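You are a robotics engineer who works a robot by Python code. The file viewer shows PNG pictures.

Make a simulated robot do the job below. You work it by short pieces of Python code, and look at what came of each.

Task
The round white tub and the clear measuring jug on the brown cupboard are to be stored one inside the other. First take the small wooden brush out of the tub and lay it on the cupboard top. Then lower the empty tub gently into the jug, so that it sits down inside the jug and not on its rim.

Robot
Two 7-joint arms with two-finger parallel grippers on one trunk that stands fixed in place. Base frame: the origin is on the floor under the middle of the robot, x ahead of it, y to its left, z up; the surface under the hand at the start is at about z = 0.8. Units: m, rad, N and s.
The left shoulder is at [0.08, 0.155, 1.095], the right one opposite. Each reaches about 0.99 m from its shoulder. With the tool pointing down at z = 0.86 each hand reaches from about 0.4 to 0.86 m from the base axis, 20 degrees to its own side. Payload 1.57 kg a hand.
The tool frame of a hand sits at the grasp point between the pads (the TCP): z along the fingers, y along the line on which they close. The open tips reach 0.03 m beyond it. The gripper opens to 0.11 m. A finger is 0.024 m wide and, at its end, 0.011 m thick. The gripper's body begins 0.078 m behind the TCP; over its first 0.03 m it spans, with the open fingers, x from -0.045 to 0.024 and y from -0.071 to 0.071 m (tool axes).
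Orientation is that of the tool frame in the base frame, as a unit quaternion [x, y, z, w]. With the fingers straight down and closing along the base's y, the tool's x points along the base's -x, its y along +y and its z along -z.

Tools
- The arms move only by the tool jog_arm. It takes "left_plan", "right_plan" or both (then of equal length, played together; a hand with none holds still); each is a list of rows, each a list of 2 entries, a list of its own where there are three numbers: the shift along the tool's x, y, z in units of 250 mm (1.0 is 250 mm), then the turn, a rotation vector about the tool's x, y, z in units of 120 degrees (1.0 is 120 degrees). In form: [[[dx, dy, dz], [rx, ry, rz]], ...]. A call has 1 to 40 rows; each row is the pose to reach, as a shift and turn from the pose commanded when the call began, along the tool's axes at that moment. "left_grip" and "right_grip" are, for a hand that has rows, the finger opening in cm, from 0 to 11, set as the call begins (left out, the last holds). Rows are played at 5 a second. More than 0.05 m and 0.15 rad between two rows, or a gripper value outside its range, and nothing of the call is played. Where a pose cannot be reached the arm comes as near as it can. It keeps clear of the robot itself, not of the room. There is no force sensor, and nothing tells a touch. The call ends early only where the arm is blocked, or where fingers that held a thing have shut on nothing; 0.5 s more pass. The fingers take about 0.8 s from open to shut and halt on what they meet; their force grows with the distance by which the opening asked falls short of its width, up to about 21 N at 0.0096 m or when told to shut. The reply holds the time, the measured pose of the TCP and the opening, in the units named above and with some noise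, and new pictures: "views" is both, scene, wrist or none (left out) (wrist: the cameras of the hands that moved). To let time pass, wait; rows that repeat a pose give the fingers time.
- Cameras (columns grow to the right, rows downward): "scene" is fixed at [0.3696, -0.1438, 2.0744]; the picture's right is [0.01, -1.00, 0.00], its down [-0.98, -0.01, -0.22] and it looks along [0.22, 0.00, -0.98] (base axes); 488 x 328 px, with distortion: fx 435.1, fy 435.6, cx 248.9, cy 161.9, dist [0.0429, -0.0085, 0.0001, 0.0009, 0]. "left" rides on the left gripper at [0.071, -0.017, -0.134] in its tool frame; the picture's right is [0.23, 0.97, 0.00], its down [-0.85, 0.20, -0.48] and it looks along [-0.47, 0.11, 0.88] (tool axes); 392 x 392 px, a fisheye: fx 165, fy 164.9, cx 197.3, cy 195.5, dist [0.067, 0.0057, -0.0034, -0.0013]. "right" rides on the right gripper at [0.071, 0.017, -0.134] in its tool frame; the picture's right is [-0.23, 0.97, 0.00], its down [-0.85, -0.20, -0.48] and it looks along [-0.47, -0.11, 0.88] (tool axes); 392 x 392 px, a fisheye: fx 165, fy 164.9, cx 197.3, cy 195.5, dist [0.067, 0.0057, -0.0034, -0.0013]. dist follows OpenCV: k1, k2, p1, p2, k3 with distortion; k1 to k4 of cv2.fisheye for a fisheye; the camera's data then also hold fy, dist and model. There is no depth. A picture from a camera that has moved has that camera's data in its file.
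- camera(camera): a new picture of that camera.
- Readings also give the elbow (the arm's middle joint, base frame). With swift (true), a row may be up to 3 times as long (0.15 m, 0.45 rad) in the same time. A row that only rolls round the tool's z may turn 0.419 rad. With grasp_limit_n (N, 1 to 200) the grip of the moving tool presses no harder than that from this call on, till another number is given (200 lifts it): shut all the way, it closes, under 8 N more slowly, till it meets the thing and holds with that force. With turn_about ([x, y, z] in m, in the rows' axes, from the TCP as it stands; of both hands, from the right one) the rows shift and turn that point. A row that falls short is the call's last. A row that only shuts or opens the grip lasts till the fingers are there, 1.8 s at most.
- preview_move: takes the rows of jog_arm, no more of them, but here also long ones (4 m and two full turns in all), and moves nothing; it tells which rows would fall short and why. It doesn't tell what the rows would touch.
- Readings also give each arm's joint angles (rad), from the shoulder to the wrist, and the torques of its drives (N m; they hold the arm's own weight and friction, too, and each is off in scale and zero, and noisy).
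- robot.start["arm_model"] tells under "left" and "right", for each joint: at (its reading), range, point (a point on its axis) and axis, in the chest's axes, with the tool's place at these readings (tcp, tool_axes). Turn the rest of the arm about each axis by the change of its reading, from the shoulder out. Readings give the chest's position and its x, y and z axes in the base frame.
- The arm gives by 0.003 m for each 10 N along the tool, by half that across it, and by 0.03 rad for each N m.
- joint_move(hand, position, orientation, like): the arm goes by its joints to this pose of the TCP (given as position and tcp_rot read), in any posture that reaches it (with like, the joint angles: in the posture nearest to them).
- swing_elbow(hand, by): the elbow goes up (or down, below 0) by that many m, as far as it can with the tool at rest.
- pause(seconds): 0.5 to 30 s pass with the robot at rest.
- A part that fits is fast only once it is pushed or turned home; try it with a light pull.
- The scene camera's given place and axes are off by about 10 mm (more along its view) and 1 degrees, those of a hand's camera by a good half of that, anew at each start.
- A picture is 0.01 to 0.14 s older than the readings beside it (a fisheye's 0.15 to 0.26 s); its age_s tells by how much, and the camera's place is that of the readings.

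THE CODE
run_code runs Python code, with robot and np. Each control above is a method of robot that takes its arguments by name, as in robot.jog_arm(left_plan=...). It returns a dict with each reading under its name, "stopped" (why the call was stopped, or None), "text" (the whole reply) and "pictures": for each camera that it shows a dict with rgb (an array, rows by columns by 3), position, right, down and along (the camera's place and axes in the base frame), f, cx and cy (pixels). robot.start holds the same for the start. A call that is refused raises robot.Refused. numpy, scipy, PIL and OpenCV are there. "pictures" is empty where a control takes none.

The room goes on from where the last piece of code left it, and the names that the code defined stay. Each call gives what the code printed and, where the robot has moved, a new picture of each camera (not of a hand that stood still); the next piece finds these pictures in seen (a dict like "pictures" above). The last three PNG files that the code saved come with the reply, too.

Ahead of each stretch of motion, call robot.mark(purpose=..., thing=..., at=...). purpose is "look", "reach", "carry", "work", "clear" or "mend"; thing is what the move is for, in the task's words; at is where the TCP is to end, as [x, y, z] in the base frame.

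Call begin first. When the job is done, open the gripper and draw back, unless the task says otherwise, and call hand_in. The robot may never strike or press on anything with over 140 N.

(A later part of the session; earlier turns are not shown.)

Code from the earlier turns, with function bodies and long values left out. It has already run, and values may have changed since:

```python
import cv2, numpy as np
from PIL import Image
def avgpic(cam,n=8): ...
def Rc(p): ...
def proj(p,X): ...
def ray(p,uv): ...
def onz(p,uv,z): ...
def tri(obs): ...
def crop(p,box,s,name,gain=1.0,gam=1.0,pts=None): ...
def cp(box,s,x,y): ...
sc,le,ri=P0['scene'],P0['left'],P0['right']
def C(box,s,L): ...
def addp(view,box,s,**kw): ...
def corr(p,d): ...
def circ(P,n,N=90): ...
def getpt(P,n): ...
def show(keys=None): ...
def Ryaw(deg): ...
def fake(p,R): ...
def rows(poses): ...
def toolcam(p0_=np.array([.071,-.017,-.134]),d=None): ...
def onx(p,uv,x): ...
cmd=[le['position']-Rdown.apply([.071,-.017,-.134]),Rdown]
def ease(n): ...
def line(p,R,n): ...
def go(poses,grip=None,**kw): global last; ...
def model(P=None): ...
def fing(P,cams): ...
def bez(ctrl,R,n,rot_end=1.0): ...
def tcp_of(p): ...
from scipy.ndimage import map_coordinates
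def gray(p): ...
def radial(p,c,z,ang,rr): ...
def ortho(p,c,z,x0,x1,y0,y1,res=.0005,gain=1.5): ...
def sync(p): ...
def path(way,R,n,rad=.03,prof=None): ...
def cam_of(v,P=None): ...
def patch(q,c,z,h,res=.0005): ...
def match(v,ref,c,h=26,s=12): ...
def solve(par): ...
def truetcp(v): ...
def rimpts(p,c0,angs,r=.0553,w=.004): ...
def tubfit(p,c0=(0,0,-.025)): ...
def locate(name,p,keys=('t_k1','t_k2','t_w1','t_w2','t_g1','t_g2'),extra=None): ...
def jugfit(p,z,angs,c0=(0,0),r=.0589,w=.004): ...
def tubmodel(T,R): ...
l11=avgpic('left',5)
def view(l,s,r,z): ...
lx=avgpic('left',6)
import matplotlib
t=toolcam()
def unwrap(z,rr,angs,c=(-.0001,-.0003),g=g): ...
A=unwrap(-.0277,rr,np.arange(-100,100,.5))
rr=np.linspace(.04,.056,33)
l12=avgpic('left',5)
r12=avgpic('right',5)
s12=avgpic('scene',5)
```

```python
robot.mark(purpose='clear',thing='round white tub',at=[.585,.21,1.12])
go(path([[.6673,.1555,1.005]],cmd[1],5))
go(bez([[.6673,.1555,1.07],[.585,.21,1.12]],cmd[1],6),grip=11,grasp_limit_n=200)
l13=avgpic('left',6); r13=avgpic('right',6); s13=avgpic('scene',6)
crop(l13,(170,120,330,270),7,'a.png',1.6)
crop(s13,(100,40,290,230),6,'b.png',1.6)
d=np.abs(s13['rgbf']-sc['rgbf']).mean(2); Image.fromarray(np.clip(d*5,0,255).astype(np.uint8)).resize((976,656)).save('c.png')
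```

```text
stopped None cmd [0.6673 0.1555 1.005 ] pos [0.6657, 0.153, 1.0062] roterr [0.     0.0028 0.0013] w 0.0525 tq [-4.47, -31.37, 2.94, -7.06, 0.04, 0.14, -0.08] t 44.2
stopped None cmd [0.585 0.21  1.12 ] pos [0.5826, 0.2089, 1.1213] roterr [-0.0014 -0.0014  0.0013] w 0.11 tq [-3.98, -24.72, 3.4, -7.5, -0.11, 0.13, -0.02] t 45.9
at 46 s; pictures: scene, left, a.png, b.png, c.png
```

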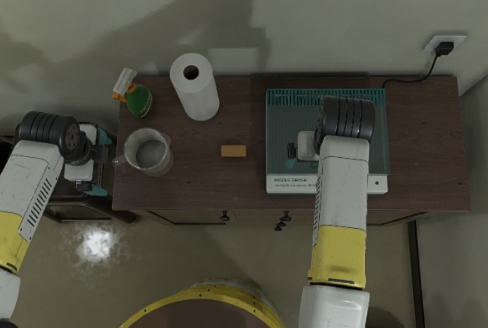

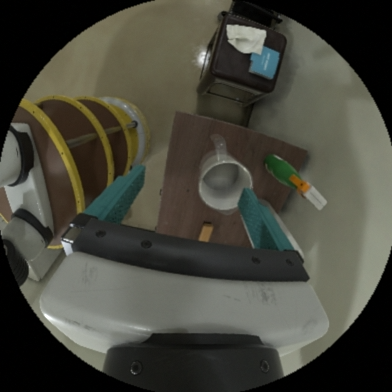

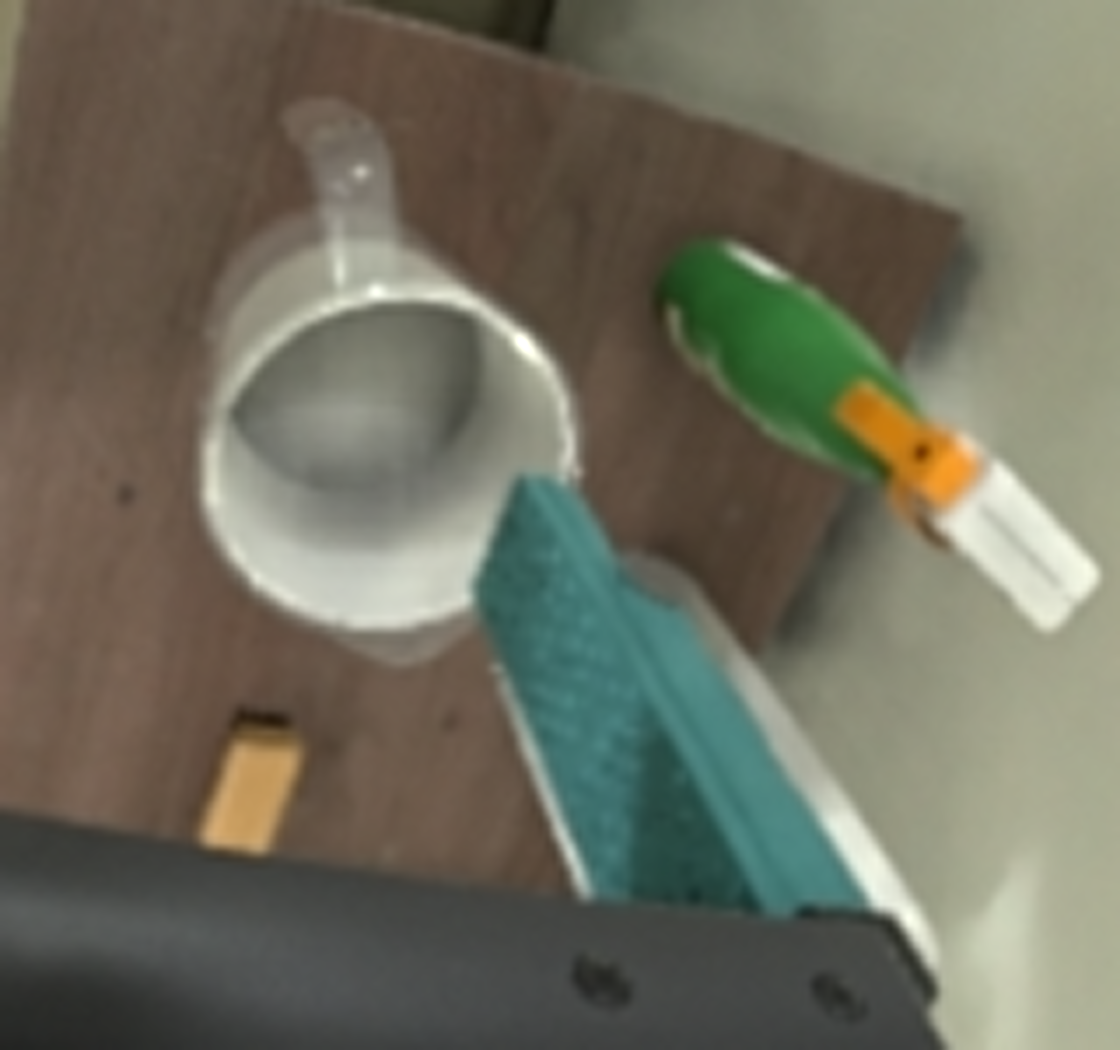

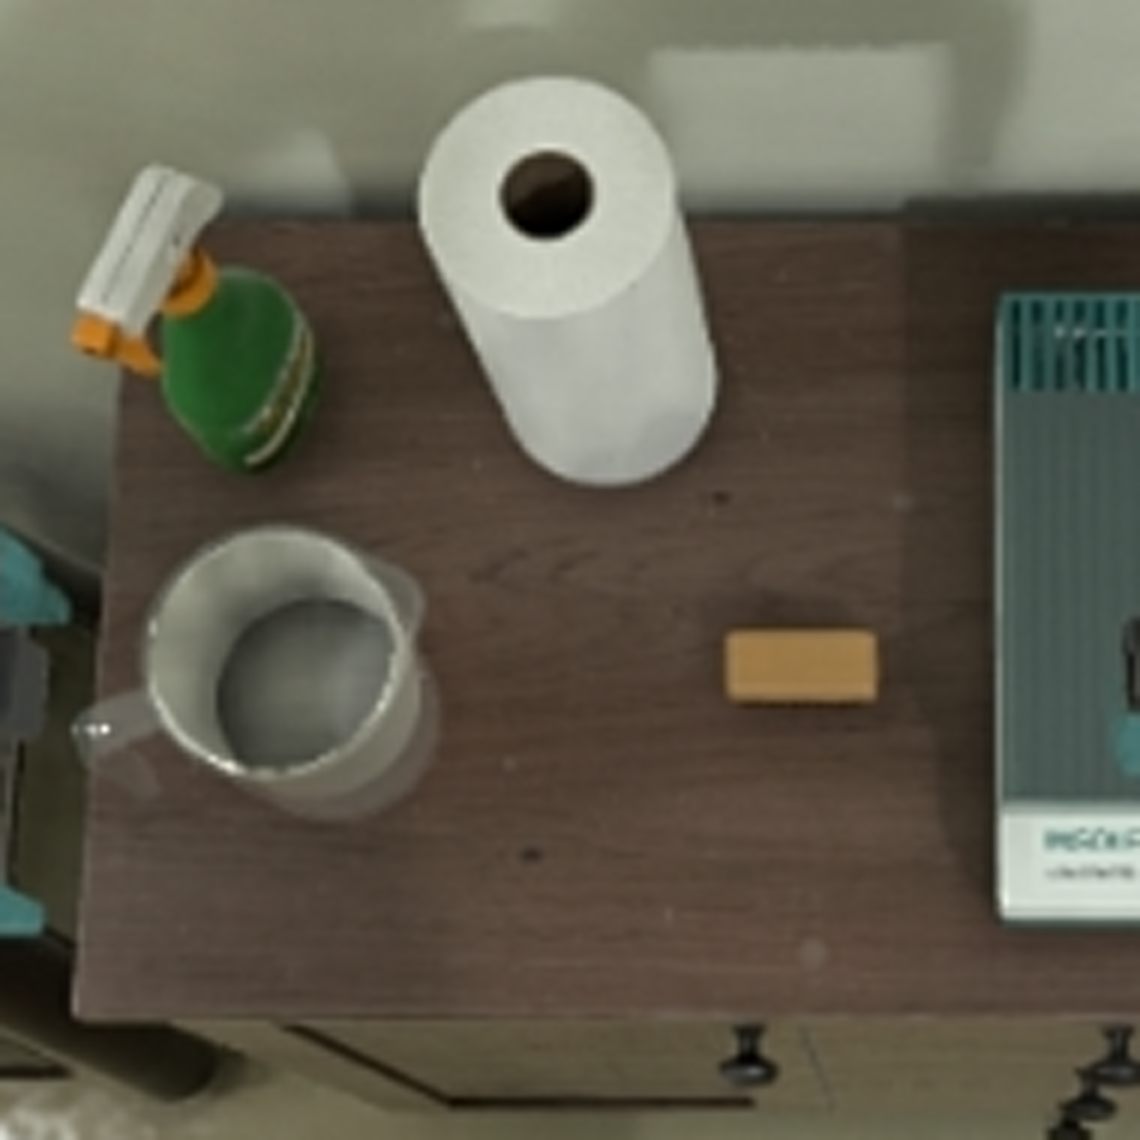

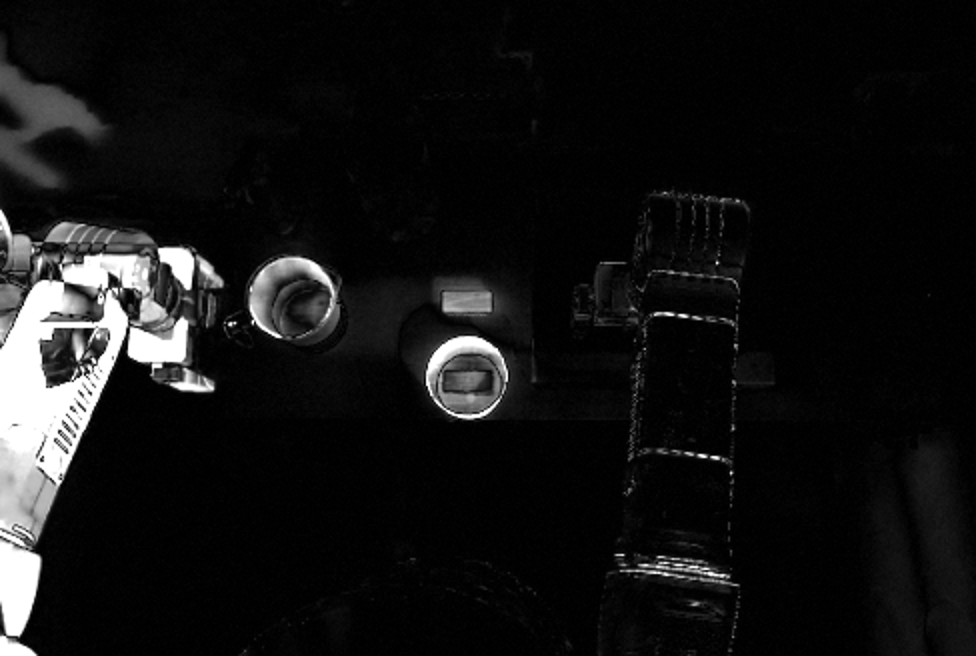

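Request:
hand_in()

```text
Handed in.
```

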